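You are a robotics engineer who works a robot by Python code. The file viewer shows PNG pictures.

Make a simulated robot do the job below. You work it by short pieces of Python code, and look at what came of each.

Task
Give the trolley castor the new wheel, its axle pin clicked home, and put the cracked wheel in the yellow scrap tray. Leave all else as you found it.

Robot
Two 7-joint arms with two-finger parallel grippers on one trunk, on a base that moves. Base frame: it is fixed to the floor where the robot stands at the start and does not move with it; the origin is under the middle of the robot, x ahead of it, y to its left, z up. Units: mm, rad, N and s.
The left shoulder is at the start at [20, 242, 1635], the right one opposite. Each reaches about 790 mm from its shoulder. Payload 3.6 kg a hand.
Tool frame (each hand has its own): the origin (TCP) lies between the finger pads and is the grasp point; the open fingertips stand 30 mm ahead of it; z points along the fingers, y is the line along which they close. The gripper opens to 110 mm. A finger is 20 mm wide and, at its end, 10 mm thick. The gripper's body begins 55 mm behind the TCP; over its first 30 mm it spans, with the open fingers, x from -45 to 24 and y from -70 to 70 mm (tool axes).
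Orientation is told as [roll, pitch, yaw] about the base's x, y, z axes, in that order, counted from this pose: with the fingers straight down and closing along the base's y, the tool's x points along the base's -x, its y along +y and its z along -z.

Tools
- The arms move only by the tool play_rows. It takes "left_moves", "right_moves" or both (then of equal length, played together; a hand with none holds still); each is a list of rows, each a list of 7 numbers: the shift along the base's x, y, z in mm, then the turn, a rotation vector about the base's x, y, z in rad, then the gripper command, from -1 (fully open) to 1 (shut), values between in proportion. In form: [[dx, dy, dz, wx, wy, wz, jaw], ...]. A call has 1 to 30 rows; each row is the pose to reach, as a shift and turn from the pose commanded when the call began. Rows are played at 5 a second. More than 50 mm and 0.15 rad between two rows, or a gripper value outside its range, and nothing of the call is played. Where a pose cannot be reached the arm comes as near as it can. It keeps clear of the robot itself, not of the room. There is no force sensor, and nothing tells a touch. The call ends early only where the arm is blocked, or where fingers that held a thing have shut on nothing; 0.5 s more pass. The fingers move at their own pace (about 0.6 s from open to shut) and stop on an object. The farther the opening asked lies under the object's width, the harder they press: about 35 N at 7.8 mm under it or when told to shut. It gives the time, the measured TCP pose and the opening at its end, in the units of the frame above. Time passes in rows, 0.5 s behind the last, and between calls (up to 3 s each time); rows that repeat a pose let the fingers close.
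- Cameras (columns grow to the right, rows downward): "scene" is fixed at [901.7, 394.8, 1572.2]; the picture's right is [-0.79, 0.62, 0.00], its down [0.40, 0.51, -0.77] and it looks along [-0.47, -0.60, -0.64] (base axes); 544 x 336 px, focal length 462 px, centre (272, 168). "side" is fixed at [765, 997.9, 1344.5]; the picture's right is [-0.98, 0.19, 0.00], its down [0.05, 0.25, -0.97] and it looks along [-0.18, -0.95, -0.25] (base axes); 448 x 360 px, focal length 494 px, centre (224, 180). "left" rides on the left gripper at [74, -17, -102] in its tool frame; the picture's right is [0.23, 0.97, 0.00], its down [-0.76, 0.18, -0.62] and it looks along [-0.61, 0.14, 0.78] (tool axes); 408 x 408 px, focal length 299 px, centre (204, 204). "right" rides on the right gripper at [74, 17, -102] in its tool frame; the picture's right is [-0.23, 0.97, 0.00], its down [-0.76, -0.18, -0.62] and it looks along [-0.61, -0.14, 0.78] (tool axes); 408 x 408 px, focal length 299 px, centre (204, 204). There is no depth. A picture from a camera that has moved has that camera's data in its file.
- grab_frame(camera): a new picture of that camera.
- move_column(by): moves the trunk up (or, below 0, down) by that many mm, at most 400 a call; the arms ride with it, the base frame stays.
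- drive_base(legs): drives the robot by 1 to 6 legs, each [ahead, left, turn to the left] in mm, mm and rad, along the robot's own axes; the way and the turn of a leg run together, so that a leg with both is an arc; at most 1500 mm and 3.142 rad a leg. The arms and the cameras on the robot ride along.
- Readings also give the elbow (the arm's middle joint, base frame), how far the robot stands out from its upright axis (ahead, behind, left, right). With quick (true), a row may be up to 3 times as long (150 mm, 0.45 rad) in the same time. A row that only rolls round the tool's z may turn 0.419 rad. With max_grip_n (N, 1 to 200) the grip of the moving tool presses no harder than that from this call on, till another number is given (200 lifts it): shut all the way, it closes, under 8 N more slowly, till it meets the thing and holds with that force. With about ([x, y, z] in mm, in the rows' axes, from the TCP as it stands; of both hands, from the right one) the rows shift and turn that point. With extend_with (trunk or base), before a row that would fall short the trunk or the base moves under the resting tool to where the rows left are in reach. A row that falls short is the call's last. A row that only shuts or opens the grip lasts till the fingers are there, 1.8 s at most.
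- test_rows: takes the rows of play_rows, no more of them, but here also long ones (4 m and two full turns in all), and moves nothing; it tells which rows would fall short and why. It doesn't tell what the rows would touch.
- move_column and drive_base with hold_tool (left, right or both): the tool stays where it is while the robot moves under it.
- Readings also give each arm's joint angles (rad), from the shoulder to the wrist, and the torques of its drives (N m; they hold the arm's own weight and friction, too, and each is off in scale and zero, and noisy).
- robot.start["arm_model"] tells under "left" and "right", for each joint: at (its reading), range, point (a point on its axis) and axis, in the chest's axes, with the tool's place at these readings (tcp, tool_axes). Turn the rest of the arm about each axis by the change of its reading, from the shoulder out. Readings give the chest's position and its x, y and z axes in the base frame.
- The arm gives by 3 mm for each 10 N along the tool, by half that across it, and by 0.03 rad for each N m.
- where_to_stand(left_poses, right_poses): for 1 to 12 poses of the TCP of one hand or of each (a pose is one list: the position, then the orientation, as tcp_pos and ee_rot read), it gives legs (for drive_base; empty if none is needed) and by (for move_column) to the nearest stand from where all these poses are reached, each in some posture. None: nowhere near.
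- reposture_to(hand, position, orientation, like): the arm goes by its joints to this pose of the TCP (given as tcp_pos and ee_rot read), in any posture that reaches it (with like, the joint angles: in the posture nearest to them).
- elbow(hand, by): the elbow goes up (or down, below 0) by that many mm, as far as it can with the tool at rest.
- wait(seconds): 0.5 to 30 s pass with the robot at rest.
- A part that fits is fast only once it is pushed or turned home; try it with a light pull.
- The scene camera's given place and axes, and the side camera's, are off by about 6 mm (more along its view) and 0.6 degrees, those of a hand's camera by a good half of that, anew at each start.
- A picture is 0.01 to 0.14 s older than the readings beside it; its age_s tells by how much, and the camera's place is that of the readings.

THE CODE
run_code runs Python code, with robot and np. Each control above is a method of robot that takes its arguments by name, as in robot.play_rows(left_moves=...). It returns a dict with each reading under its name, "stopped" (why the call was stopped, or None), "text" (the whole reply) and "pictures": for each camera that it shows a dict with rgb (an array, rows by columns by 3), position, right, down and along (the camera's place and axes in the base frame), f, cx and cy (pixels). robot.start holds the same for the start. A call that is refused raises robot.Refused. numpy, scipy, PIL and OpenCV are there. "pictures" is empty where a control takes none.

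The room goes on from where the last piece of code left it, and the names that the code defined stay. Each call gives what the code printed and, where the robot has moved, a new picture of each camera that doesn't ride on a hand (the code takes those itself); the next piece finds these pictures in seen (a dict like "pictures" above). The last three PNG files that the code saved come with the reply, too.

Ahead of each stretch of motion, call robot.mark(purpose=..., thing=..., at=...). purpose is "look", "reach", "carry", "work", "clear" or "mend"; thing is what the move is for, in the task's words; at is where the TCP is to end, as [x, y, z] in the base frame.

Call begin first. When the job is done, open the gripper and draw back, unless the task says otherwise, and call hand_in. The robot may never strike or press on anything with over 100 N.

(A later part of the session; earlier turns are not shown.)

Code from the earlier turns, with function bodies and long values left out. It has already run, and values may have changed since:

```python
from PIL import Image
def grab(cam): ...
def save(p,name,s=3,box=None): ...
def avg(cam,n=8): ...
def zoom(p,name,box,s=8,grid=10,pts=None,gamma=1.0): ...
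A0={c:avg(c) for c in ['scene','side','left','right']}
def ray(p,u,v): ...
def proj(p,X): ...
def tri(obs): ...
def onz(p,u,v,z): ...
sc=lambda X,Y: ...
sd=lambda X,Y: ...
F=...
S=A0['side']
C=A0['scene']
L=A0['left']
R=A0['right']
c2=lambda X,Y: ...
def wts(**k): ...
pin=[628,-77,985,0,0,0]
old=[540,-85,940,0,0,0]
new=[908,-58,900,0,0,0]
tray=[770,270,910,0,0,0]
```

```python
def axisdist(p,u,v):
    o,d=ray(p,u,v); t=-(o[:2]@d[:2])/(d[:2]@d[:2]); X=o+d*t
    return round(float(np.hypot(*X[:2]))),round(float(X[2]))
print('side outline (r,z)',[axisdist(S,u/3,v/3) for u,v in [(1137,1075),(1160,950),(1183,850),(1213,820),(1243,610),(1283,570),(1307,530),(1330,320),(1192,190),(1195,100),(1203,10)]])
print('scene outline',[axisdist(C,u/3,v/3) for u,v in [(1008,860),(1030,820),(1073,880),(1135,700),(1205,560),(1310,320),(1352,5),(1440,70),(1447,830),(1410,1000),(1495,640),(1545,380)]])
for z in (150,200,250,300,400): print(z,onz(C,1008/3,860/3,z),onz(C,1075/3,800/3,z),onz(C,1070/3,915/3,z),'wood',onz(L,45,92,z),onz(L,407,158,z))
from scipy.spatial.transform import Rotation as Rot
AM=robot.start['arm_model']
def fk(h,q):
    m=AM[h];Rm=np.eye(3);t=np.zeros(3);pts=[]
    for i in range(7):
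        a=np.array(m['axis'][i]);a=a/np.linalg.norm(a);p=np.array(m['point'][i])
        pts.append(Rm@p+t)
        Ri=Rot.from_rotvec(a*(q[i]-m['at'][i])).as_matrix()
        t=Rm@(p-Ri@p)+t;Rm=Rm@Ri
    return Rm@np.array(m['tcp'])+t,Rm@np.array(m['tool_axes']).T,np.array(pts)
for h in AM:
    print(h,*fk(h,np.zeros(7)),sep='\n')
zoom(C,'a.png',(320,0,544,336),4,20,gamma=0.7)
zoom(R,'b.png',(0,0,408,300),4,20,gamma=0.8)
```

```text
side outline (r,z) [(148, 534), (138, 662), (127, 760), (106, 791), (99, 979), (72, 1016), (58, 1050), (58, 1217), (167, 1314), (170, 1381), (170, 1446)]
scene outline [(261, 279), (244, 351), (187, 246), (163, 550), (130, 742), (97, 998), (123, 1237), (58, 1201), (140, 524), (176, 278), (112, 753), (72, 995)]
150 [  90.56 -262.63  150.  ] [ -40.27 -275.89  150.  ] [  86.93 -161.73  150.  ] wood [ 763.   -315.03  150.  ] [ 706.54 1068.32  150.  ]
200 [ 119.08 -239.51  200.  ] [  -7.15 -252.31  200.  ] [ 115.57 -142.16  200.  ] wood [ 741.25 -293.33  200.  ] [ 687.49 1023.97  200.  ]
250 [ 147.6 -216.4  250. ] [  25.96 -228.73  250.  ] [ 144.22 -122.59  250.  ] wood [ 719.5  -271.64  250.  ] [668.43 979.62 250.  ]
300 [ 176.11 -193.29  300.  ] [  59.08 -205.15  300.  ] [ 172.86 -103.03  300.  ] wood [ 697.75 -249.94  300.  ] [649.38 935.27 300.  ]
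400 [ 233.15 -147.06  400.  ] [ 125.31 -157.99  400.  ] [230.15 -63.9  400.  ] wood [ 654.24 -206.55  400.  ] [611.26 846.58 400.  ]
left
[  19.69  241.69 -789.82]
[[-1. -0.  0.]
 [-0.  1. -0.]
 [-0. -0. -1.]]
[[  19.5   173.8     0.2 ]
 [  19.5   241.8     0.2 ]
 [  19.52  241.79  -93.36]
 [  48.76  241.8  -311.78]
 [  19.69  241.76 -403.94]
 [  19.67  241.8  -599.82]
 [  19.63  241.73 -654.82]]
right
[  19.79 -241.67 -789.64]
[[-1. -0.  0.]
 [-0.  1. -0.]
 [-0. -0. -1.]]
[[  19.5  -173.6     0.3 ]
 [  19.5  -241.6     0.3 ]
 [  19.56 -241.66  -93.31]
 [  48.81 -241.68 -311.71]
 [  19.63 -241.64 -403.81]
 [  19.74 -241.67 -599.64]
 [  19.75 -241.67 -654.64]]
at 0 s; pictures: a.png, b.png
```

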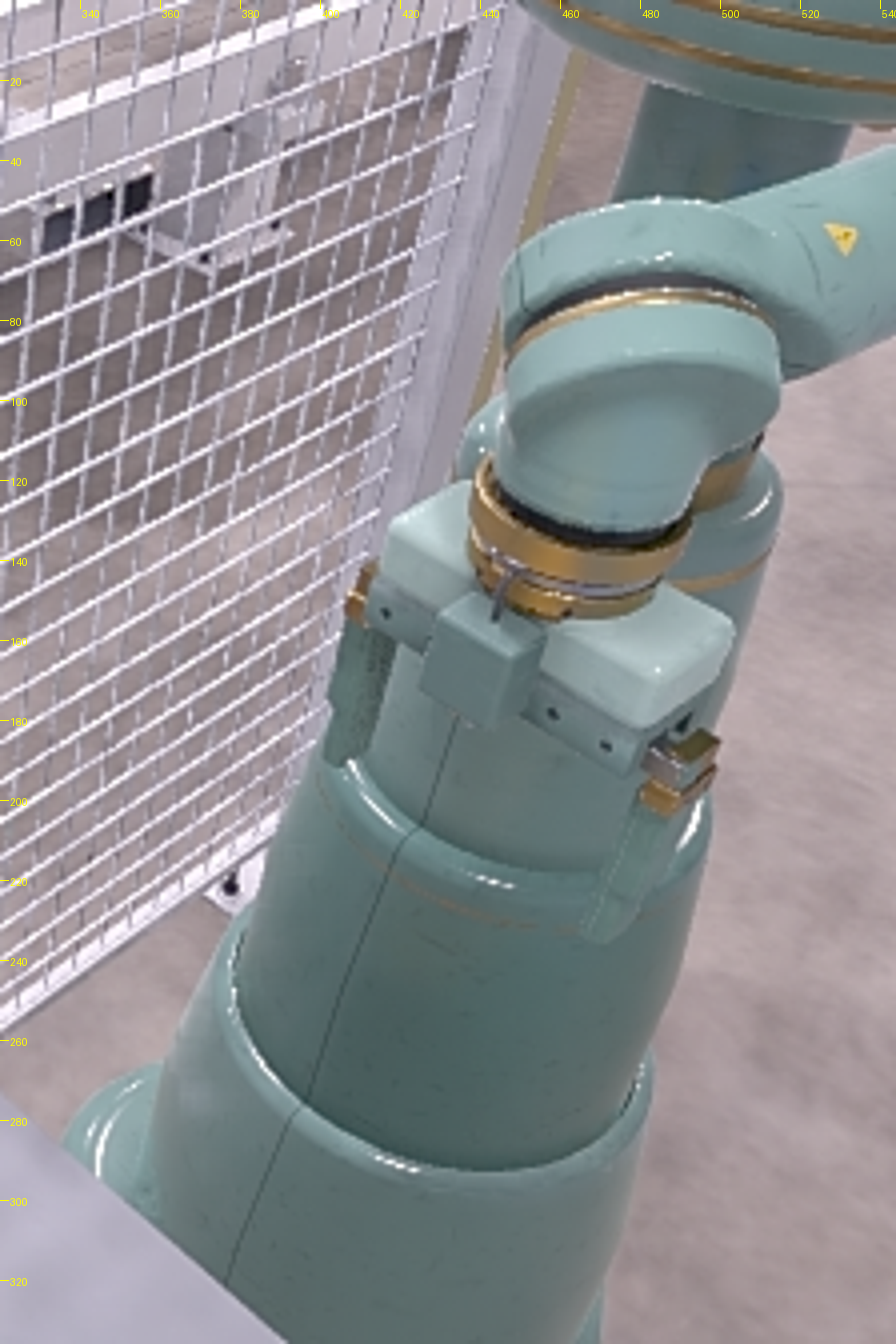

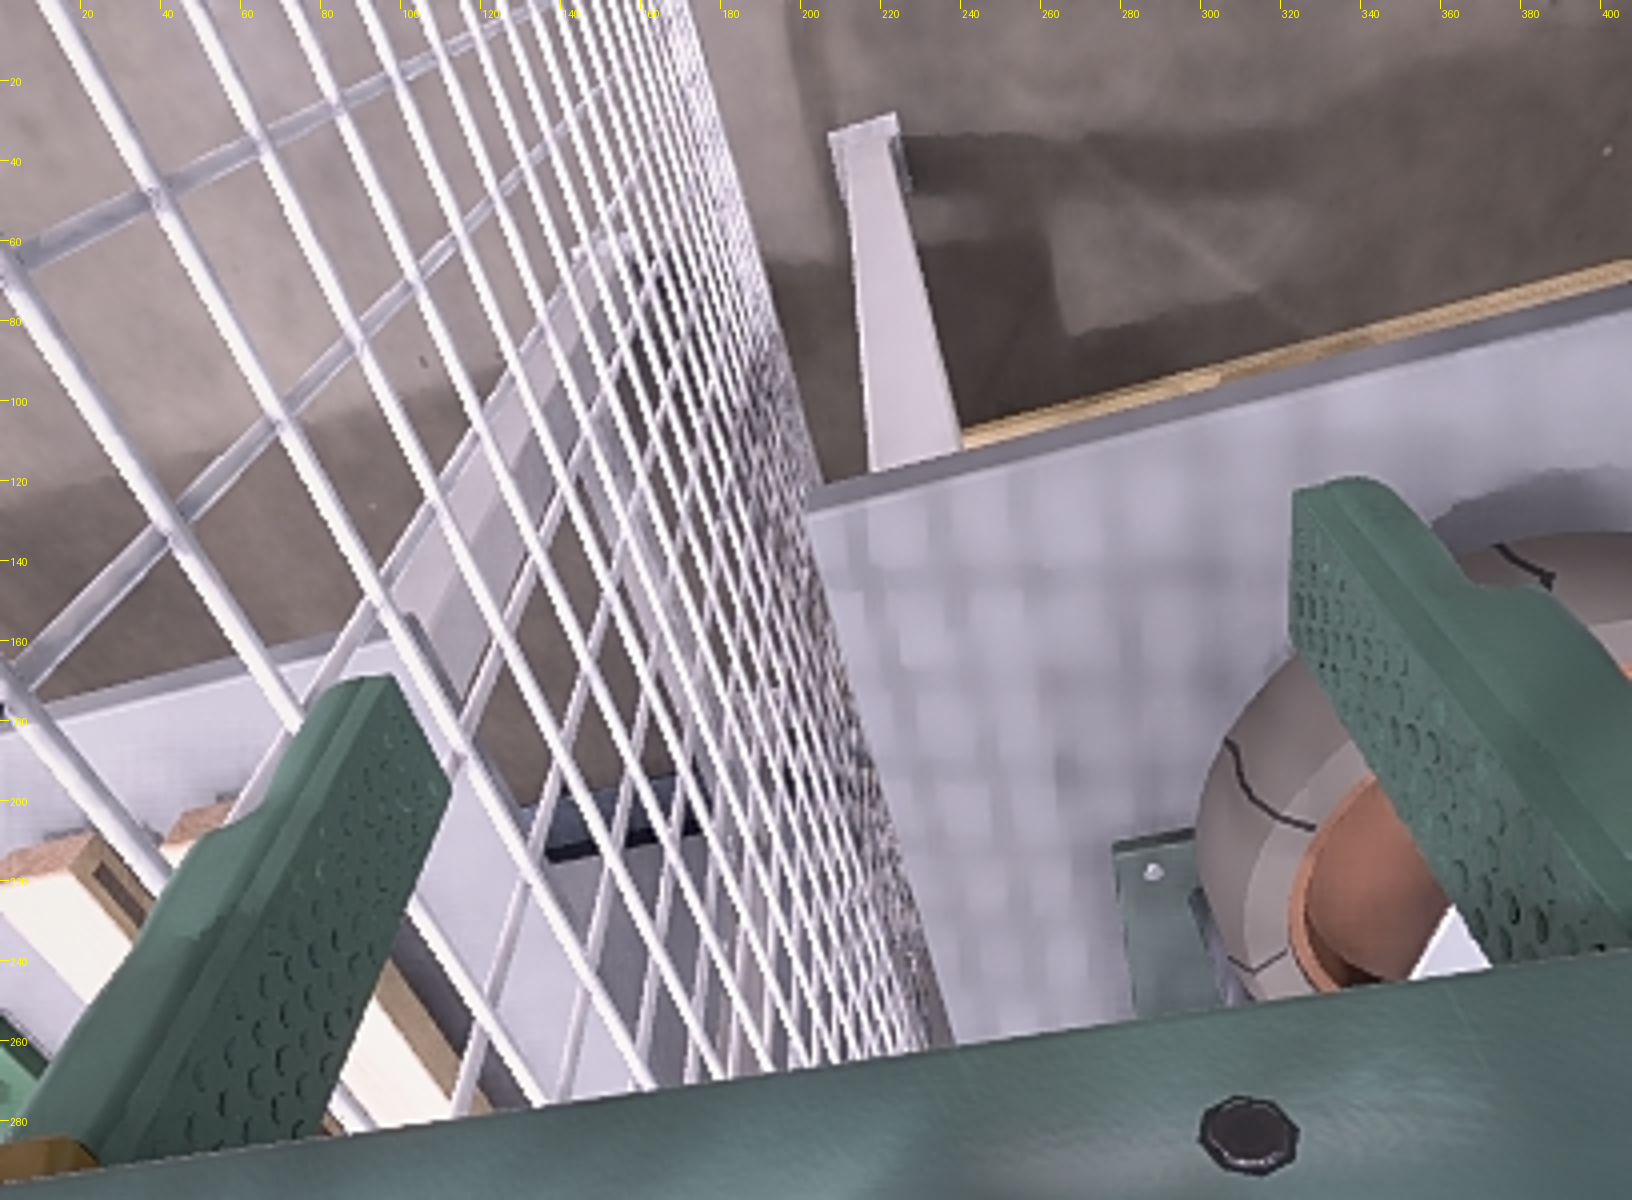

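```python
def plane(p,a,b):
    o,d1=ray(p,*a);_,d2=ray(p,*b);n=np.cross(d1,d2);n/=np.linalg.norm(n);return n,n@o
n1,c1=plane(R,(697/4,0),(957/4,1042/4))
n2,c2=plane(C,(320+0/4,1035/4),(320+268/4,845/4))
d=np.cross(n1,n2);d/=np.linalg.norm(d);print(d)
for x in (-400,0,300,500,800): print(np.linalg.solve(np.array([n1,n2,[1,0,0]]),[c1,c2,x]))
n3,_=plane(R,(50/4,0),(655/4,1090/4));dd=np.cross(n3,[0,0,1]);print(dd/np.linalg.norm(dd))
from scipy.optimize import least_squares
R0=np.diag([-1.,1,-1])
def Rtool(rpy): return Rot.from_euler('xyz',rpy).as_matrix()@R0
def Rz(a): return Rot.from_euler('z',a).as_matrix()
def ik(h,pos,Rm,stand,q0=None,w=0.5):
    x,y,hd,z=stand;Rc=Rz(hd);pc=np.array([x,y,z])
    p=Rc.T@(np.array(pos)-pc);Rt=Rc.T@Rm
    rg=np.array(AM[h]['range']);q0=np.array(AM[h]['at'] if q0 is None else q0)
    def f(q):
        t,Rr,_=fk(h,q);return np.r_[t-p,300*Rot.from_matrix(Rr@Rt.T).as_rotvec(),w*(q-q0)]
    s=least_squares(f,np.clip(q0,rg[:,0]+.011,rg[:,1]-.011),bounds=(rg[:,0]+.01,rg[:,1]-.01))
    pts=fk(h,s.x)[2]@Rc.T+pc
    return s.x,np.linalg.norm(s.fun[:6]),pts
for stand in [(290,60,-0.6,1300),(300,80,-0.52,1250),(280,60,-0.75,1300)]:
    print(stand)
    for nm,h,pos,yaw in [('old','left',(555,-30,935),-2.1),('out','left',(490,-20,935),-2.1),('tray','left',(770,270,880),-1.57),('new','left',(915,-20,900),-2.0),('newup','left',(915,-20,1000),-2.0),('pin','right',(628,-77,985),0),('pin','right',(628,-77,985),0.6),('pinup','right',(628,-77,1085),0),('pinL','left',(628,-77,985),-1.0),('park','right',(470,-200,1100),0)]:
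        q,e,pts=ik(h,pos,Rtool([0,0,yaw]),stand)
        print(nm,h,q,round(e,1),'sh',pts[1],'el',pts[3])
```

```text
[ 1.    0.   -0.06]
[-400.   -329.24  298.42]
[   0.   -328.88  274.91]
[ 300.   -328.62  257.29]
[ 500.   -328.44  245.53]
[ 800.   -328.18  227.91]
[-1.   -0.04  0.  ]
(290, 60, -0.6, 1300)
old left [-0.15 -0.38 -0.36  2.11  0.81 -2.84 -0.12] 0.0 sh [ 442.62  248.56 1300.2 ] el [ 359.36  152.07 1013.94]
out left [-0.31 -0.33 -0.57  2.2   0.74 -2.8  -0.01] 0.0 sh [ 442.62  248.56 1300.2 ] el [ 323.22  190.14 1016.44]
tray left [-0.21  0.54  0.28  1.88  1.37 -2.21 -0.25] 0.0 sh [ 442.62  248.56 1300.2 ] el [ 514.42  401.52 1036.32]
new left [ 0.86  0.15 -0.19  0.71  0.85 -1.9  -0.78] 0.0 sh [ 442.62  248.56 1300.2 ] el [ 675.28  139.12 1121.07]
newup left [ 0.89  0.14 -0.08  1.    1.08 -2.41 -0.48] 0.0 sh [ 442.62  248.56 1300.2 ] el [ 678.66  135.13 1128.12]
pin right [ 0.61 -0.25 -0.86  1.49  1.59 -2.81  1.66] 0.0 sh [ 169.68 -150.41 1300.3 ] el [ 377.72 -174.39 1067.17]
pin right [ 0.58 -0.27 -0.83  1.49  1.58 -2.85  1.06] 0.0 sh [ 169.68 -150.41 1300.3 ] el [ 375.93 -166.97 1064.94]
pinup right [ 1.21 -0.05 -1.26  1.58  2.1  -2.4   1.82] 0.0 sh [ 169.68 -150.41 1300.3 ] el [ 436.32 -279.97 1198.69]
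pinL left [ 0.16 -0.39 -0.25  1.9   0.89 -2.85  0.99] 31.2 sh [ 442.62  248.56 1300.2 ] el [ 432.21  103.5  1022.64]
park right [ 1.27  0.6  -1.3   2.28  2.26 -2.27  1.85] 0.0 sh [ 169.68 -150.41 1300.3 ] el [ 300.19 -425.62 1226.59]
(300, 80, -0.52, 1250)
old left [-0.11 -0.39 -0.52  2.09  0.81 -2.85 -0.05] 34.9 sh [ 437.07  280.15 1250.2 ] el [366.32 168.18 966.22]
out left [-0.31 -0.39 -0.7   2.2   0.7  -2.85  0.01] 27.7 sh [ 437.07  280.15 1250.2 ] el [314.33 193.22 975.31]
tray left [-0.06  0.71  0.05  1.98  1.61 -2.34  0.05] 0.0 sh [ 437.07  280.15 1250.2 ] el [ 550.61  449.75 1012.44]
new left [ 0.98  0.02 -0.2   0.66  0.84 -2.   -0.72] 0.0 sh [ 437.07  280.15 1250.2 ] el [ 677.2   144.55 1101.42]
newup left [ 1.04 -0.01 -0.08  0.88  1.05 -2.49 -0.43] 0.0 sh [ 437.07  280.15 1250.2 ] el [ 681.37  134.96 1118.2 ]
pin right [ 1.03  0.09 -1.21  1.69  1.97 -2.43  1.82] 0.0 sh [ 196.88 -139.35 1250.3 ] el [ 433.5  -276.87 1097.64]
pin right [ 1.    0.08 -1.17  1.69  1.98 -2.49  1.25] 0.0 sh [ 196.88 -139.35 1250.3 ] el [ 431.31 -271.37 1089.62]
pinup right [ 1.4   0.12 -1.31  1.72  2.28 -2.31  1.88] 0.0 sh [ 196.88 -139.35 1250.3 ] el [ 460.59 -302.62 1205.49]
pinL left [ 1.06  0.27 -1.24  1.83  2.   -2.35  1.81] 0.0 sh [ 437.07  280.15 1250.2 ] el [ 702.29  194.38 1107.07]
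park right [ 1.41  0.77 -1.24  2.36  2.46 -2.27  1.88] 0.0 sh [ 196.88 -139.35 1250.3 ] el [ 308.99 -430.59 1221.69]
(280, 60, -0.75, 1300)
old left [-0.18 -0.39 -0.23  2.21  0.81 -2.85 -0.13] 0.0 sh [ 459.09  223.63 1300.2 ] el [ 357.49  149.57 1013.18]
out left [-0.35 -0.32 -0.46  2.29  0.75 -2.8   0.01] 0.0 sh [ 459.09  223.63 1300.2 ] el [ 328.44  194.41 1016.89]
tray left [-0.39  0.49  0.52  1.93  1.38 -2.18 -0.3 ] 0.0 sh [ 459.09  223.63 1300.2 ] el [ 509.63  393.08 1041.51]
new left [ 0.69  0.32 -0.09  0.97  0.99 -2.05 -0.66] 0.0 sh [ 459.09  223.63 1300.2 ] el [ 679.06  147.57 1090.4 ]
newup left [ 0.76  0.28  0.04  1.2   1.25 -2.61 -0.33] 0.0 sh [ 459.09  223.63 1300.2 ] el [ 684.28  131.39 1102.8 ]
pin right [ 0.67 -0.39 -0.92  1.28  1.37 -2.56  1.35] 0.0 sh [ 129.58 -130.07 1300.3 ] el [ 362.02 -154.78 1091.57]
pin right [ 0.67 -0.39 -0.92  1.28  1.37 -2.56  0.75] 0.0 sh [ 129.58 -130.07 1300.3 ] el [ 362.03 -154.79 1091.58]
pinup right [ 1.14 -0.27 -1.19  1.37  2.02 -2.5   1.69] 0.0 sh [ 129.58 -130.07 1300.3 ] el [ 402.36 -236.12 1188.26]
pinL left [ 0.11 -0.39 -0.09  2.02  0.84 -2.85  0.93] 34.0 sh [ 459.09  223.63 1300.2 ] el [ 421.55   92.52 1018.08]
park right [ 1.29  0.42 -1.32  2.11  2.25 -2.29  1.72] 0.0 sh [ 129.58 -130.07 1300.3 ] el [ 270.72 -399.49 1224.81]
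at 0 s; pictures: none, as the robot has not moved
```

```python
n1,c1=plane(R,(697/4,0),(822/4,482/4))
for h in (100,150,200,250):
    print(h,onz(R,697/4,0,h),onz(R,822/4,482/4,h),onz(C,320,1035/4,h),onz(C,320+268/4,845/4,h))
def onfence(p,u,v,y0):
    o,d=ray(p,u,v);n=np.array([-0.04,1,0]);t=(y0-n@o)/(n@d);return o+d*t
for y0 in (-350,-370,-390,-410):
    a=[onfence(R,u/4,v/4,y0) for u,v in [(155,195),(280,415),(460,748),(258,140),(335,105),(397,78)]]
    b=[onfence(S,u,v,y0) for u,v in [(5.5,240),(111.5,238)]]
    print(y0,a[1]-a[0],a[2]-a[1],a[3]-a[0],a[4]-a[3],'side spacing',np.linalg.norm((b[1]-b[0])[:2])/7)
```

```text
100 [ 391.87 -343.19  100.  ] [ 798.64 -335.98  100.  ] [  19.33 -421.9   100.  ] [-397.52 -435.38  100.  ]
150 [ 389.18 -338.39  150.  ] [ 777.95 -331.49  150.  ] [  49.29 -394.16  150.  ] [-353.4  -407.19  150.  ]
200 [ 386.49 -333.58  200.  ] [ 757.25 -327.    200.  ] [  79.26 -366.43  200.  ] [-309.27 -378.99  200.  ]
250 [ 383.8  -328.77  250.  ] [ 736.56 -322.52  250.  ] [ 109.23 -338.69  250.  ] [-265.15 -350.8   250.  ]
-350 [33.5   1.34 -0.5 ] [66.77  2.67  2.23] [ -0.4   -0.02 -41.57] [  0.48   0.02 -41.39] side spacing 38.72330798097938
-370 [40.06  1.6  -0.6 ] [79.85  3.19  2.67] [ -0.48  -0.02 -49.7 ] [  0.58   0.02 -49.5 ] side spacing 39.311227330876605
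-390 [46.62  1.86 -0.69] [92.92  3.72  3.1 ] [ -0.55  -0.02 -57.84] [  0.67   0.03 -57.6 ] side spacing 39.899146680773796
-410 [53.18  2.13 -0.79] [105.99   4.24   3.54] [ -0.63  -0.03 -65.98] [  0.77   0.03 -65.7 ] side spacing 40.487066030670995
at 0 s; pictures: none, as the robot has not moved
```

```python
import time
def _skew(a): return np.array([[0,-a[2],a[1]],[a[2],0,-a[0]],[-a[1],a[0],0]])
MM={h:dict(a=[np.array(a)/np.linalg.norm(a) for a in AM[h]['axis']],p=np.array(AM[h]['point']),at=np.array(AM[h]['at']),rg=np.array(AM[h]['range']),tcp=np.array(AM[h]['tcp']),T=np.array(AM[h]['tool_axes']).T) for h in AM}
for h in MM: MM[h]['K']=[_skew(a) for a in MM[h]['a']]; MM[h]['K2']=[k@k for k in MM[h]['K']]
def fkj(h,q):
    m=MM[h];Rm=np.eye(3);t=np.zeros(3);P=[];A=[]
    for i in range(7):
        P.append(Rm@m['p'][i]+t);A.append(Rm@m['a'][i]);d=q[i]-m['at'][i]
        Ri=np.eye(3)+np.sin(d)*m['K'][i]+(1-np.cos(d))*m['K2'][i]
        t=Rm@(m['p'][i]-Ri@m['p'][i])+t;Rm=Rm@Ri
    x=Rm@m['tcp']+t;P=np.array(P);A=np.array(A)
    return x,Rm@m['T'],P,np.vstack([np.cross(A,x-P).T,300*A.T])
def track(h,q,pos,Rm,stand,it=8):
    Rc=Rz(stand[2]);pc=np.array([stand[0],stand[1],stand[3]]);p=Rc.T@(np.array(pos)-pc);Rt=Rc.T@Rm;rg=MM[h]['rg']
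    for k in range(it):
        x,Rr,P,J=fkj(h,q);E=Rt@Rr.T;e=np.r_[p-x,150*np.array([E[2,1]-E[1,2],E[0,2]-E[2,0],E[1,0]-E[0,1]])]
        if np.linalg.norm(e)<.2 and k>0: break
        Jp=J.T@np.linalg.inv(J@J.T+25*np.eye(6))
        g=np.clip(rg[:,0]+.3-q,0,None)-np.clip(q-rg[:,1]+.3,0,None)
        q=np.clip(q+Jp@e+(np.eye(7)-Jp@J)@g*.5,rg[:,0],rg[:,1])
    return q,np.linalg.norm(e),P@Rc.T+pc
def wp(cx,cy,z,a): 
    a=np.radians(a);return (cx-88*np.cos(a),cy-88*np.sin(a),z,a+np.pi/2)
PATH=[('pinpre',(628,-77,1040,1.4)),('pin',(628,-77,978,1.4)),('pinup',(628,-77,1065,1.4)),('holdup',(759,11,1050,1.4)),('hold',(759,11,950,1.4)),('holdup',(740,5,1020,1.4)),('oldup',wp(628,-77,1000,15)),('old',wp(628,-77,946,15)),('out',wp(570,-60,946,15)),('out2',wp(572,30,946,15)),('out3',wp(640,140,970,20)),('tray',wp(857,265,965,30)),('tray',wp(857,265,908,30)),('newup',wp(996,-58,970,0)),('new',wp(996,-58,903,0)),('newup',wp(996,-58,960,0)),('c',wp(880,130,1000,15)),('c',wp(700,150,980,15)),('out2',wp(572,30,946,15)),('old',wp(628,-77,946,15))]
def sim(stand,verbose=False,h='right'):
    q=MM[h]['at'].copy();st=list(stand);st[3]=1635.7
    p=Rz(st[2])@MM[h]['tcp']+np.array([st[0],st[1],st[3]]);cur=np.r_[p,st[2]]
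    for z in np.linspace(1635.7,stand[3],8):
        st[3]=z;q,e,P=track(h,q,p,Rz(cur[3])@R0,st)
    if verbose: print('col',p,q,P[3])
    if h=='left': return
    mm=9;emax=0;ymin=1e9;rg=MM[h]['rg'].copy();rg[3,0]=0.3
    for nm,t in PATH:
        t=np.array(t);n=int(np.linalg.norm(t[:3]-cur[:3])/45)+1
        for s in np.linspace(0,1,n+1)[1:]:
            w=cur+(t-cur)*s;q,e,P=track(h,q,w[:3],Rz(w[3])@R0,st)
            m=np.minimum(q-rg[:,0],rg[:,1]-q)
            if m.min()<mm: mm=m.min();who=(nm,int(m.argmin()))
            emax=max(emax,e);ymin=min(ymin,P[3,1])
        cur=t
        if verbose: print(nm,q,round(e,1),P[3])
    return round(mm,2),who,round(emax,1),round(ymin)
t0=time.time();res=[]
for x in (285,315):
  for y in (240,300,360):
    for hd in (0.2,0.35,0.5):
      for z in (1340,1380,1420):
        res.append((sim((x,y,hd,z)),(x,y,hd,z)))
res.sort(key=lambda r:-r[0][0])
for r in res[:14]: print(r)
print(time.time()-t0)
sim(res[0][1],True);sim(res[0][1],True,'left')
```

```text
((np.float64(0.0), ('pinpre', 1), np.float64(160.0), -41), (285, 240, 0.2, 1340))
((np.float64(0.0), ('pinpre', 1), np.float64(163.3), -104), (285, 240, 0.35, 1340))
((np.float64(0.0), ('pinpre', 1), np.float64(133.3), -157), (285, 240, 0.35, 1380))
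((np.float64(0.0), ('pinpre', 1), np.float64(170.6), 81), (285, 240, 0.5, 1340))
((np.float64(0.0), ('pinpre', 1), np.float64(141.6), -152), (285, 240, 0.5, 1380))
((np.float64(0.0), ('pinpre', 1), np.float64(91.7), -156), (285, 240, 0.5, 1420))
((np.float64(0.0), ('pinpre', 1), np.float64(170.7), 49), (285, 300, 0.35, 1340))
((np.float64(0.0), ('pinpre', 1), np.float64(132.5), -79), (285, 300, 0.35, 1380))
((np.float64(0.0), ('pinpre', 1), np.float64(166.7), 93), (285, 300, 0.5, 1340))
((np.float64(0.0), ('pinpre', 1), np.float64(138.7), 70), (285, 300, 0.5, 1380))
((np.float64(0.0), ('pinpre', 1), np.float64(163.5), 96), (285, 360, 0.5, 1340))
((np.float64(0.0), ('pinpre', 1), np.float64(165.4), -87), (315, 240, 0.2, 1340))
((np.float64(0.0), ('pinpre', 1), np.float64(248.5), 71), (315, 240, 0.35, 1340))
((np.float64(0.0), ('pinpre', 1), np.float64(141.6), -176), (315, 240, 0.35, 1380))
4.73472785949707
col [ 729.17   73.83 1130.2 ] [ 0.91 -0.4   0.74  2.05 -0.03 -2.81  0.24] [ 572.02  157.51 1175.31]
pinpre [ 0.67 -0.4   1.06  2.27  0.23 -2.71 -1.46] 44.4 [ 523.06  142.18 1115.05]
pin [ 0.39 -0.4   0.94  2.16  0.45 -2.61 -1.29] 14.3 [ 460.65  131.17 1073.78]
pinup [ 0.77 -0.4   1.09  2.3   0.12 -2.72 -1.54] 48.4 [ 544.6   146.22 1135.84]
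holdup [ 0.73 -0.4   0.76  1.8   0.24 -2.65 -0.97] 27.8 [ 540.92  150.8  1135.58]
hold [ 0.46 -0.28  0.57  1.63  0.41 -2.39 -0.9 ] 0.1 [ 493.1   107.68 1079.12]
holdup [ 0.58 -0.39  0.67  1.85  0.44 -2.71 -0.85] 0.0 [ 508.57  144.01 1105.81]
oldup [ 0.45 -0.4   1.22  2.43  0.49 -2.72 -2.  ] 50.5 [ 469.2   129.49 1076.63]
old [ 0.11 -0.4   1.    2.3   0.7  -2.59 -1.75] 18.2 [ 383.21  114.47 1047.53]
out [-0.34 -0.34  0.74  2.45  1.06 -2.61 -1.37] 0.2 [ 262.39   80.58 1049.16]
out2 [-0.54 -0.24  0.23  2.5   0.89 -2.49 -1.01] 0.1 [ 209.44   46.61 1064.08]
out3 [-0.24 -0.4  -0.03  2.33  0.77 -2.77 -0.79] 0.1 [ 287.98  118.11 1054.34]
tray [ 0.56 -0.17 -0.19  1.3   0.87 -2.4  -0.75] 0.0 [ 524.59  100.17 1095.77]
tray [ 0.56 -0.08 -0.32  1.14  0.81 -2.09 -0.86] 0.0 [ 529.07   78.38 1091.68]
newup [ 0.92  0.33 -0.05  0.64  0.86 -1.93 -0.98] 0.0 [ 620.24  -40.56 1185.24]
new [ 0.91  0.33 -0.13  0.45  0.78 -1.64 -1.12] 17.4 [ 648.07  -18.14 1240.38]
newup [ 0.93  0.33 -0.08  0.59  0.85 -1.87 -1.01] 0.1 [ 621.54  -40.47 1187.47]
c [ 0.53 -0.08  0.06  1.5   1.09 -2.76 -0.49] 0.0 [ 527.3    67.35 1087.54]
c [-0.02 -0.4   0.06  2.16  0.69 -2.79 -0.75] 38.5 [ 352.4   129.68 1051.89]
out2 [-0.56 -0.14  0.18  2.5   0.96 -2.5  -0.89] 0.1 [ 207.25   17.34 1062.59]
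old [-0.34  0.03  0.55  2.3   1.37 -2.7  -0.9 ] 0.2 [ 278.29  -34.47 1038.58]
col [ 625.9  469.5 1097. ] [ 0.57 -0.4   0.35  2.12  0.04 -2.86  0.57] [ 455.86  406.25 1110.62]
at 0 s; pictures: none, as the robot has not moved
```

```python
def sim2(stand,zlow,verbose=False,h='right'):
    q=MM[h]['at'].copy();st=list(stand);st[3]=1635.7;zh=stand[3];dz=zh-zlow
    p=Rz(st[2])@MM[h]['tcp']+np.array([st[0],st[1],st[3]]);cur=np.r_[p,st[2],1635.7]
    path=[('col',(*p,st[2]),zh)]+[(n,t,zh) for n,t in PATH[:13]]+[('trayup',wp(857,265,960,30),zh),('newup',wp(996,-58,903+dz,0),zh),('new',wp(996,-58,903,0),zlow),('newup',wp(996,-58,903+dz,0),zh)]+[(n,t,zh) for n,t in PATH[16:]]
    mm=9;emax=0;ymin=1e9;rg=MM[h]['rg'].copy();rg[3,0]=0.45
    for nm,t,zz in path:
        t=np.r_[t,zz];n=int(np.linalg.norm(t-cur)/45)+1
        for s in np.linspace(0,1,n+1)[1:]:
            w=cur+(t-cur)*s;st[3]=w[4];q,e,P=track(h,q,w[:3],Rz(w[3])@R0,st)
            m=np.minimum(q-rg[:,0],rg[:,1]-q)
            if m.min()<mm: mm=m.min();who=(nm,int(m.argmin()))
            emax=max(emax,e);ymin=min(ymin,P[3,1])
        cur=t
        if verbose: print(nm,q,round(e,1),P[3])
    return round(float(mm),2),who,round(float(emax),1),round(ymin)
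res=[]
for x in (300,320):
  for y in (180,240,300):
    for hd in (0.2,0.3,0.4):
      for z in (1460,1500):
        for dz in (110,140):
          res.append((sim2((x,y,hd,z),z-dz),(x,y,hd,z),z-dz))
res.sort(key=lambda r:-r[0][0])
for r in res[:24]: print(r)
sim2(res[0][1],res[0][2],True)
```

```text
((0.1, ('pinpre', 5), 0.2, -172), (300, 240, 0.4, 1500), 1390)
((0.1, ('pinpre', 5), 0.2, -172), (300, 240, 0.4, 1500), 1360)
((0.1, ('pinpre', 5), 0.1, -244), (320, 180, 0.4, 1500), 1390)
((0.1, ('pinpre', 5), 0.1, -244), (320, 180, 0.4, 1500), 1360)
((0.1, ('pinpre', 5), 0.2, -183), (320, 240, 0.3, 1500), 1390)
((0.1, ('pinpre', 5), 0.2, -183), (320, 240, 0.3, 1500), 1360)
((0.1, ('pinpre', 5), 0.1, -113), (320, 300, 0.3, 1500), 1360)
((0.09, ('pinpre', 5), 0.2, -101), (300, 300, 0.4, 1500), 1360)
((0.09, ('pinpre', 5), 0.2, -173), (320, 240, 0.4, 1500), 1390)
((0.09, ('pinpre', 5), 0.2, -173), (320, 240, 0.4, 1500), 1360)
((0.09, ('pinpre', 5), 0.1, -99), (320, 300, 0.4, 1500), 1390)
((0.09, ('pinpre', 5), 0.2, -99), (320, 300, 0.4, 1500), 1360)
((0.07, ('newup', 3), 0.2, -113), (320, 300, 0.3, 1500), 1390)
((0.05, ('newup', 3), 0.1, -101), (300, 300, 0.4, 1500), 1390)
((0.01, ('tray', 3), 0.2, -181), (300, 240, 0.3, 1500), 1360)
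((0.0, ('col', 1), 5.1, -224), (300, 180, 0.3, 1460), 1350)
((0.0, ('col', 1), 5.1, -222), (300, 180, 0.3, 1460), 1320)
((0.0, ('col', 1), 5.1, -217), (300, 180, 0.4, 1460), 1350)
((0.0, ('col', 1), 5.1, -216), (300, 180, 0.4, 1460), 1320)
((0.0, ('col', 1), 5.1, -148), (300, 240, 0.2, 1460), 1320)
((0.0, ('col', 1), 5.1, -144), (300, 240, 0.3, 1460), 1350)
((0.0, ('col', 1), 5.1, -143), (300, 240, 0.3, 1460), 1320)
((0.0, ('col', 1), 5.1, -148), (300, 240, 0.4, 1460), 1350)
((0.0, ('col', 1), 5.1, -147), (300, 240, 0.4, 1460), 1320)
col [ 0.31 -0.21  0.22  1.78  0.9  -2.75  0.91] 0.1 [ 500.65  126.4  1217.29]
pinpre [-0.52  0.33  0.41  2.06  1.15 -2.02 -0.51] 0.0 [ 342.78 -125.76 1234.47]
pin [-0.48  0.29  0.35  1.85  0.96 -1.76 -0.69] 0.0 [ 346.4  -110.65 1225.56]
pinup [-0.52  0.33  0.45  2.13  1.24 -2.15 -0.43] 0.0 [ 343.6  -126.4  1234.62]
holdup [-0.    0.36  0.15  1.73  1.15 -2.21 -0.3 ] 0.0 [ 482.46  -68.75 1209.7 ]
hold [ 0.02  0.35  0.04  1.38  0.88 -1.71 -0.58] 0.0 [ 487.29  -61.23 1208.58]
holdup [-0.08  0.35  0.14  1.71  1.06 -2.06 -0.39] 0.0 [ 461.97  -75.22 1207.62]
oldup [-0.86  0.4   0.32  2.06  0.98 -1.54 -1.06] 0.0 [ 282.48 -171.59 1293.54]
old [-0.76  0.37  0.25  1.86  0.87 -1.38 -1.17] 0.0 [ 293.7  -154.54 1272.38]
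out [-0.9   0.27  0.22  1.94  0.75 -1.29 -1.18] 0.0 [ 248.2  -141.67 1291.57]
out2 [-0.79  0.11  0.07  2.01  0.55 -1.45 -1.04] 0.0 [ 242.69  -85.02 1260.7 ]
out3 [-0.48 -0.04 -0.04  1.98  0.51 -1.81 -0.93] 0.0 [ 298.45   -9.32 1210.26]
tray [ 0.35 -0.02 -0.1   1.1   0.55 -1.75 -1.06] 0.1 [ 532.21   86.55 1217.47]
tray [ 0.45 -0.   -0.18  0.75  0.49 -1.41 -1.16] 0.1 [ 558.36   92.6  1231.53]
trayup [ 0.36 -0.02 -0.11  1.08  0.55 -1.72 -1.06] 0.0 [ 534.38   85.39 1218.15]
newup [ 0.59  0.43  0.23  0.69  0.72 -1.66 -1.15] 0.2 [ 631.22  -30.08 1283.2 ]
new [ 0.59  0.43  0.23  0.69  0.72 -1.66 -1.15] 0.0 [ 631.42  -30.   1173.38]
newup [ 0.59  0.43  0.23  0.69  0.72 -1.66 -1.15] 0.0 [ 631.42  -30.   1283.38]
c [ 0.23  0.08  0.13  1.38  0.7  -1.98 -0.93] 0.0 [ 514.82   36.24 1204.46]
c [-0.29 -0.07  0.    1.88  0.57 -1.94 -0.83] 0.0 [ 347.43   19.56 1193.7 ]
out2 [-0.79  0.13  0.05  2.01  0.56 -1.45 -1.01] 0.0 [ 246.14  -92.36 1261.77]
old [-0.76  0.37  0.25  1.86  0.87 -1.38 -1.17] 0.0 [ 293.92 -154.98 1272.61]
at 0 s; pictures: none, as the robot has not moved
```

```python
robot.mark(purpose="reach",thing="axle pin",at=[628,-77,978])
th=0.4;D=np.array([297,240,0.]);v=Rz(-th/2)@D*th/(2*np.sin(th/2))
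r=robot.drive_base(legs=[[float(v[0]),float(v[1]),th]])
print(r['text'])
A1={c:avg(c) for c in ['scene','side','left','right']}
im=np.hstack([A1['left']['rgb'],A1['right']['rgb']])
Image.fromarray(im).resize((1632,816),Image.LANCZOS).save('hands.png')
```

```text
time: 4.8
left_tcp_pos: [589.8, 532.2, 1095.6]
left_ee_rot: [0.002, 0.002, 0.391]
left_gripper_width: 110.1
left_joint angles: [0.18, -0.024, -0.251, 1.328, 0.595, -1.824, 0.822]
left_joint torques: [11.02, -2.21, -0.09, 4.27, 0.02, 0.01, 0.02]
left_elbow: [306.1, 490.0, 1331.8]
right_tcp_pos: [766.7, 163.6, 1129.4]
right_ee_rot: [-0.001, 0.001, 0.392]
right_gripper_width: 110.0
right_joint angles: [0.211, 0.066, -0.054, 1.401, 0.721, -1.969, 0.686]
right_joint torques: [13.8, 0.55, -0.25, 6.86, -0.11, 0.09, 0.03]
right_elbow: [499.7, 46.1, 1339.6]
trunk travel left (down, up): [-749.0, 14.0]
robot x, y, heading: [296.3, 243.3, 0.389]
stands out: [462.0, 303.0, 297.0, 321.0]
chest position: [299.6, 243.7, 1635.3]
chest axes: [[0.9249, 0.3803, -0.0007], [-0.3803, 0.9249, -0.0005], [0.0005, 0.0007, 1.0]]
at 5 s; pictures: scene, side, hands.png
```

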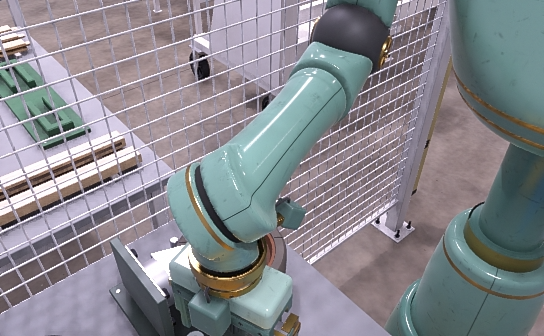

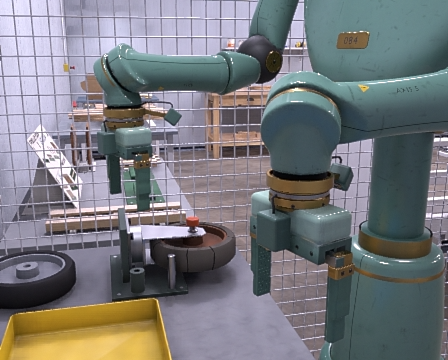

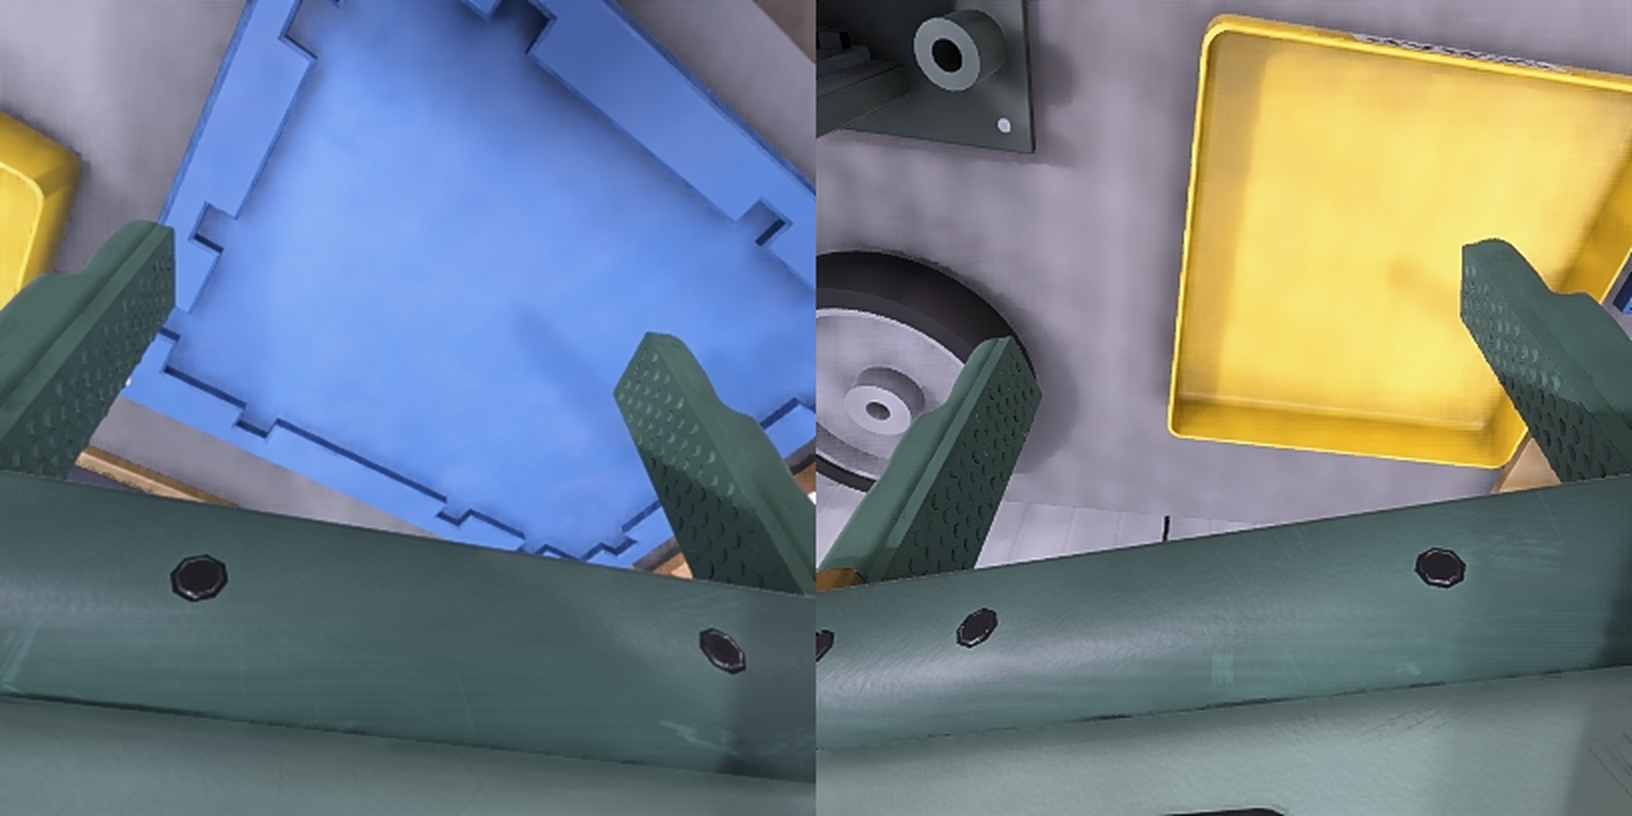

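```python
R1=A1['right'];L1=A1['left']
zoom(R1,'a.png',(0,0,130,260),6,10,gamma=0.7)
zoom(L,'b.png',(300,160,408,310),7,10)
zoom(L1,'c.png',(0,0,408,300),4,20)
r1=lambda X,Y:(R1,(X-816)/2,Y/2)
print('holder',tri([sd(421,756),r1(947,55)]),tri([sc(765,1125),sd(421,756),r1(947,55)]))
print('screw nb',tri([sd(241,992),r1(1004,125)]))
print('hub',tri([(S,*c2(215,287)),r1(877,410)]))
print('tray c',tri([(S,*c2(1255,548)),r1(1211,28)]),tri([(S,*c2(90,680)),r1(1171,434)]))
print(onz(*r1(1503,466),890),onz(*r1(1630,275),890),onz(L1,45/2,187/2,890))
```

```text
holder (array([760.22,  24.23, 895.55]), [1.4, 1.4]) (array([759.66,  19.59, 895.44]), [5.9, 2.4, 4.6])
screw nb (array([800.09,  36.25, 851.21]), [0.8, 0.8])
Traceback (most recent call last):
  File "code12", line 9, in <module>
    print('hub',tri([(S,*c2(215,287)),r1(877,410)]))
                         ~~^^^^^^^^^
TypeError: 'numpy.float64' object is not callable
at 5 s; pictures: a.png, b.png, c.png
```

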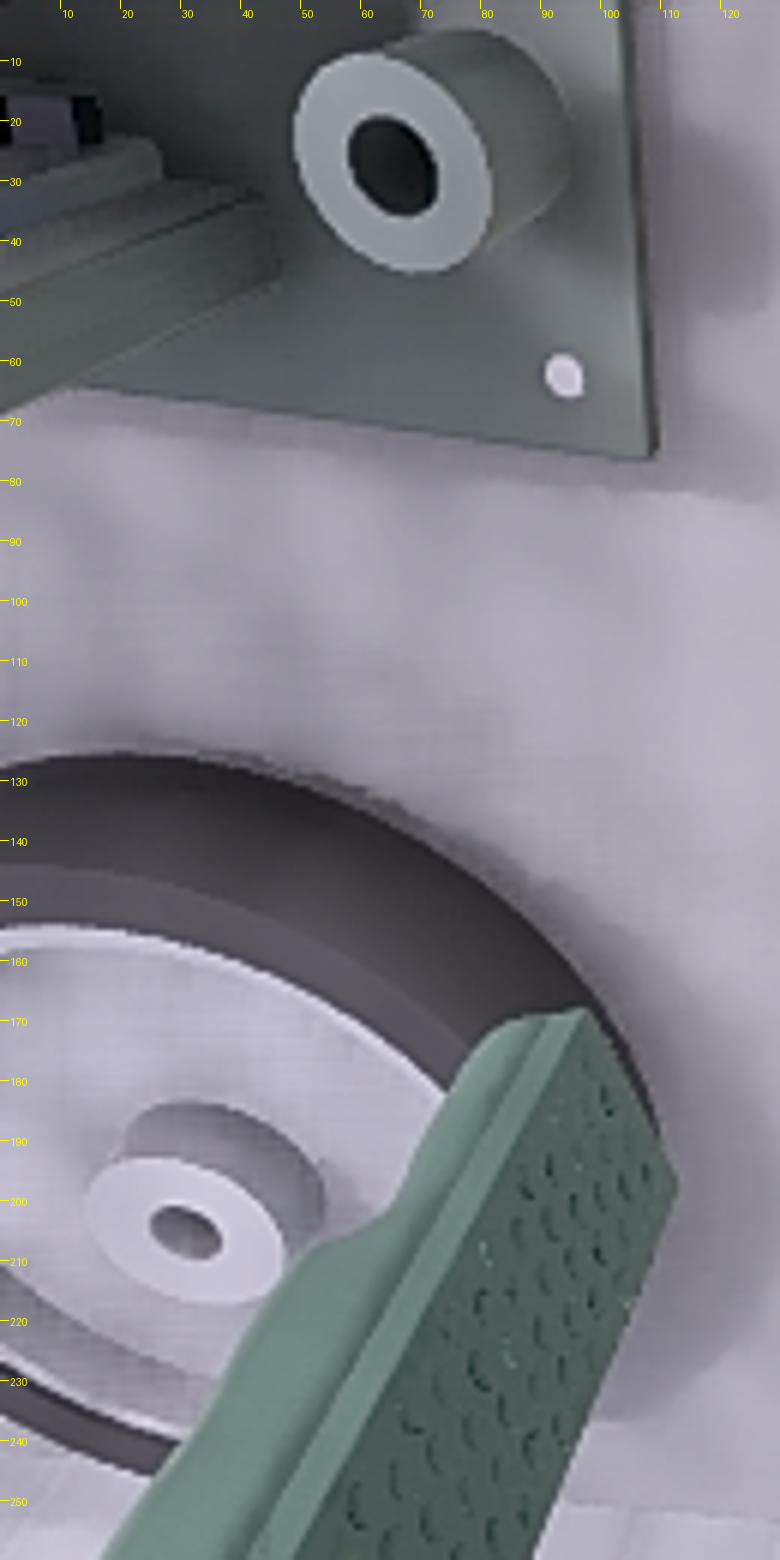

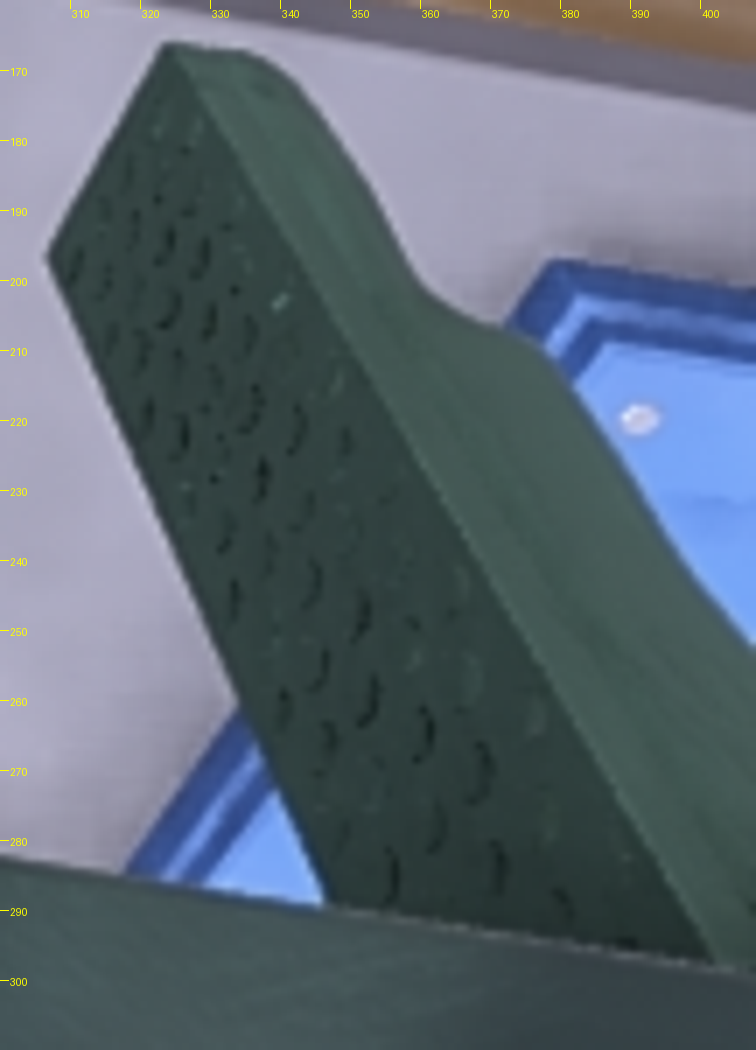

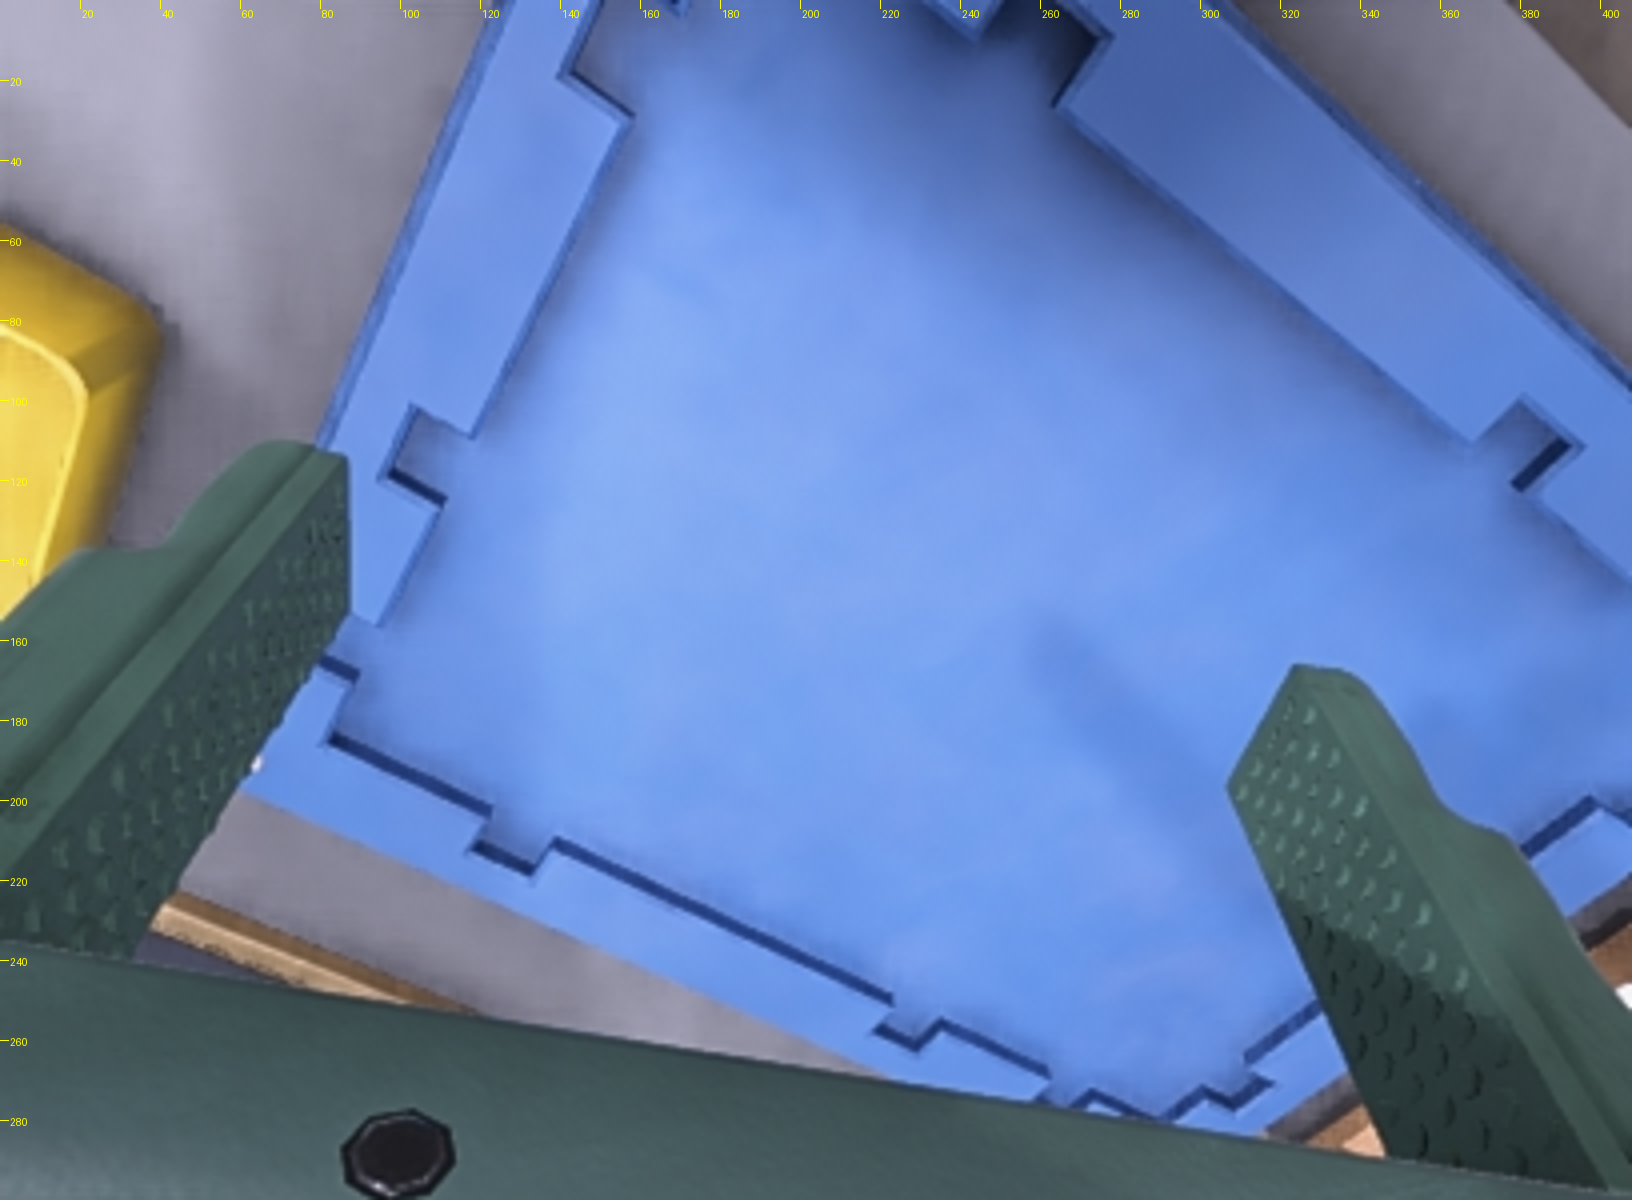

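```python
cz=lambda X,Y:(S,X/8,230+Y/8)
print('hub',tri([cz(215,287),r1(877,410)]))
print('tray c',tri([cz(1255,548),r1(1211,28)]),tri([cz(90,680),r1(1171,434)]))
print(onz(*r1(1503,466),890),onz(*r1(1630,275),890),onz(L1,45/2,187/2,890))
def camtool(p,rd,h='right'):
    Rt=Rtool(rd[h+'_ee_rot']);t=np.array(rd[h+'_tcp_pos'])
    return Rt.T@(p['position']-t),Rt.T@np.array([p['right'],p['down'],p['along']]).T
with np.printoptions(precision=4):
    print(*camtool(R,robot.start),sep='\n');print(*camtool(R1,r),sep='\n')
RD={'0':robot.start,'1':r}
cmd={'pos':np.array(r['right_tcp_pos'],float),'R':Rtool([0,0,r['right_ee_rot'][2]]),'w':110.}
def jaw(w): return float(np.clip(1-2*w/110,-1,1))
from scipy.interpolate import CubicSpline,PchipInterpolator
def plan(wps,step=40,rstep=0.12,ease=True,nmin=1):
    """wps: list of (pos,R,width); smooth path from the commanded pose"""
    P=[cmd['pos']]+[np.array(w[0],float) for w in wps]
    V=[np.zeros(3)]+[Rot.from_matrix(w[1]@cmd['R'].T).as_rotvec() for w in wps]
    W=[cmd['w']]+[w[2] for w in wps]
    Y=np.c_[np.array(P)-cmd['pos'],V,W]
    d=np.maximum(np.maximum(np.linalg.norm(np.diff(Y[:,:3],axis=0),axis=1)/step,np.linalg.norm(np.diff(Y[:,3:6],axis=0),axis=1)/rstep),1e-3)
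    s=np.r_[0,np.cumsum(d)];f=PchipInterpolator(s,Y)
    n=max(int(np.ceil(s[-1]+(1.4 if ease else 0))),nmin)
    while True:
        vv=np.ones(n)
        if ease and n>=3:
            vv[0]=.5;vv[-1]=.35;vv[-2]=.75
        u=np.cumsum(vv)/vv.sum()*s[-1];Z=f(u);Z[-1]=Y[-1]
        dZ=np.diff(np.vstack([Y[0],Z]),axis=0)
        if np.linalg.norm(dZ[:,:3],axis=1).max()<49 and np.linalg.norm(dZ[:,3:6],axis=1).max()<.147: break
        n+=1
    return [[float(x) for x in z[:6]]+[jaw(z[6])] for z in Z]
def show(r):
    print('t',r['time'],'stopped',r['stopped'])
    for k in ['right_tcp_pos','right_ee_rot','right_gripper_width','right_joint angles','right_joint torques','right_elbow','chest position']: print(' ',k,np.array(r[k]).round(3).tolist())
    print('  err',np.array(r['right_tcp_pos'])-cmd['pos'],'mrad',1000*Rot.from_matrix(Rtool(r['right_ee_rot'])@cmd['R'].T).as_rotvec())
LOG=[]
def play(rows,**k):
    r=robot.play_rows(right_moves=rows,**k)
    e=rows[-1];cmd['pos']=cmd['pos']+np.array(e[:3]);cmd['R']=Rot.from_rotvec(e[3:6]).as_matrix()@cmd['R'];cmd['w']=(1-e[6])*55
    show(r);LOG.append((dict(cmd),r))
    if r['stopped']: print(r['text'])
    return r
rows=plan([((629,-69,1129),Rtool([0,0,1.57]),64)])
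print(len(rows),robot.test_rows(right_moves=rows)['text'])
```

```text
hub (array([995.8 , -53.26, 893.06]), [1.0, 1.0])
tray c (array([727.77, 149.38, 893.7 ]), [0.3, 0.3]) (array([984.5 , 157.83, 893.  ]), [1.0, 1.0])
[979.54 418.4  890.  ] [814.1  422.94 890.  ] [716.49 396.33 890.  ]
[  72.4002   15.3999 -100.1431]
[[-0.2263 -0.7609 -0.6082]
 [ 0.974  -0.1781 -0.1395]
 [-0.0021 -0.624   0.7814]]
[ 74.4378  16.1312 -99.8418]
[[-0.2291 -0.7622 -0.6054]
 [ 0.9734 -0.1795 -0.1422]
 [-0.0003 -0.6219  0.783 ]]
12 every row is in reach
at 5 s; pictures: scene, side
```

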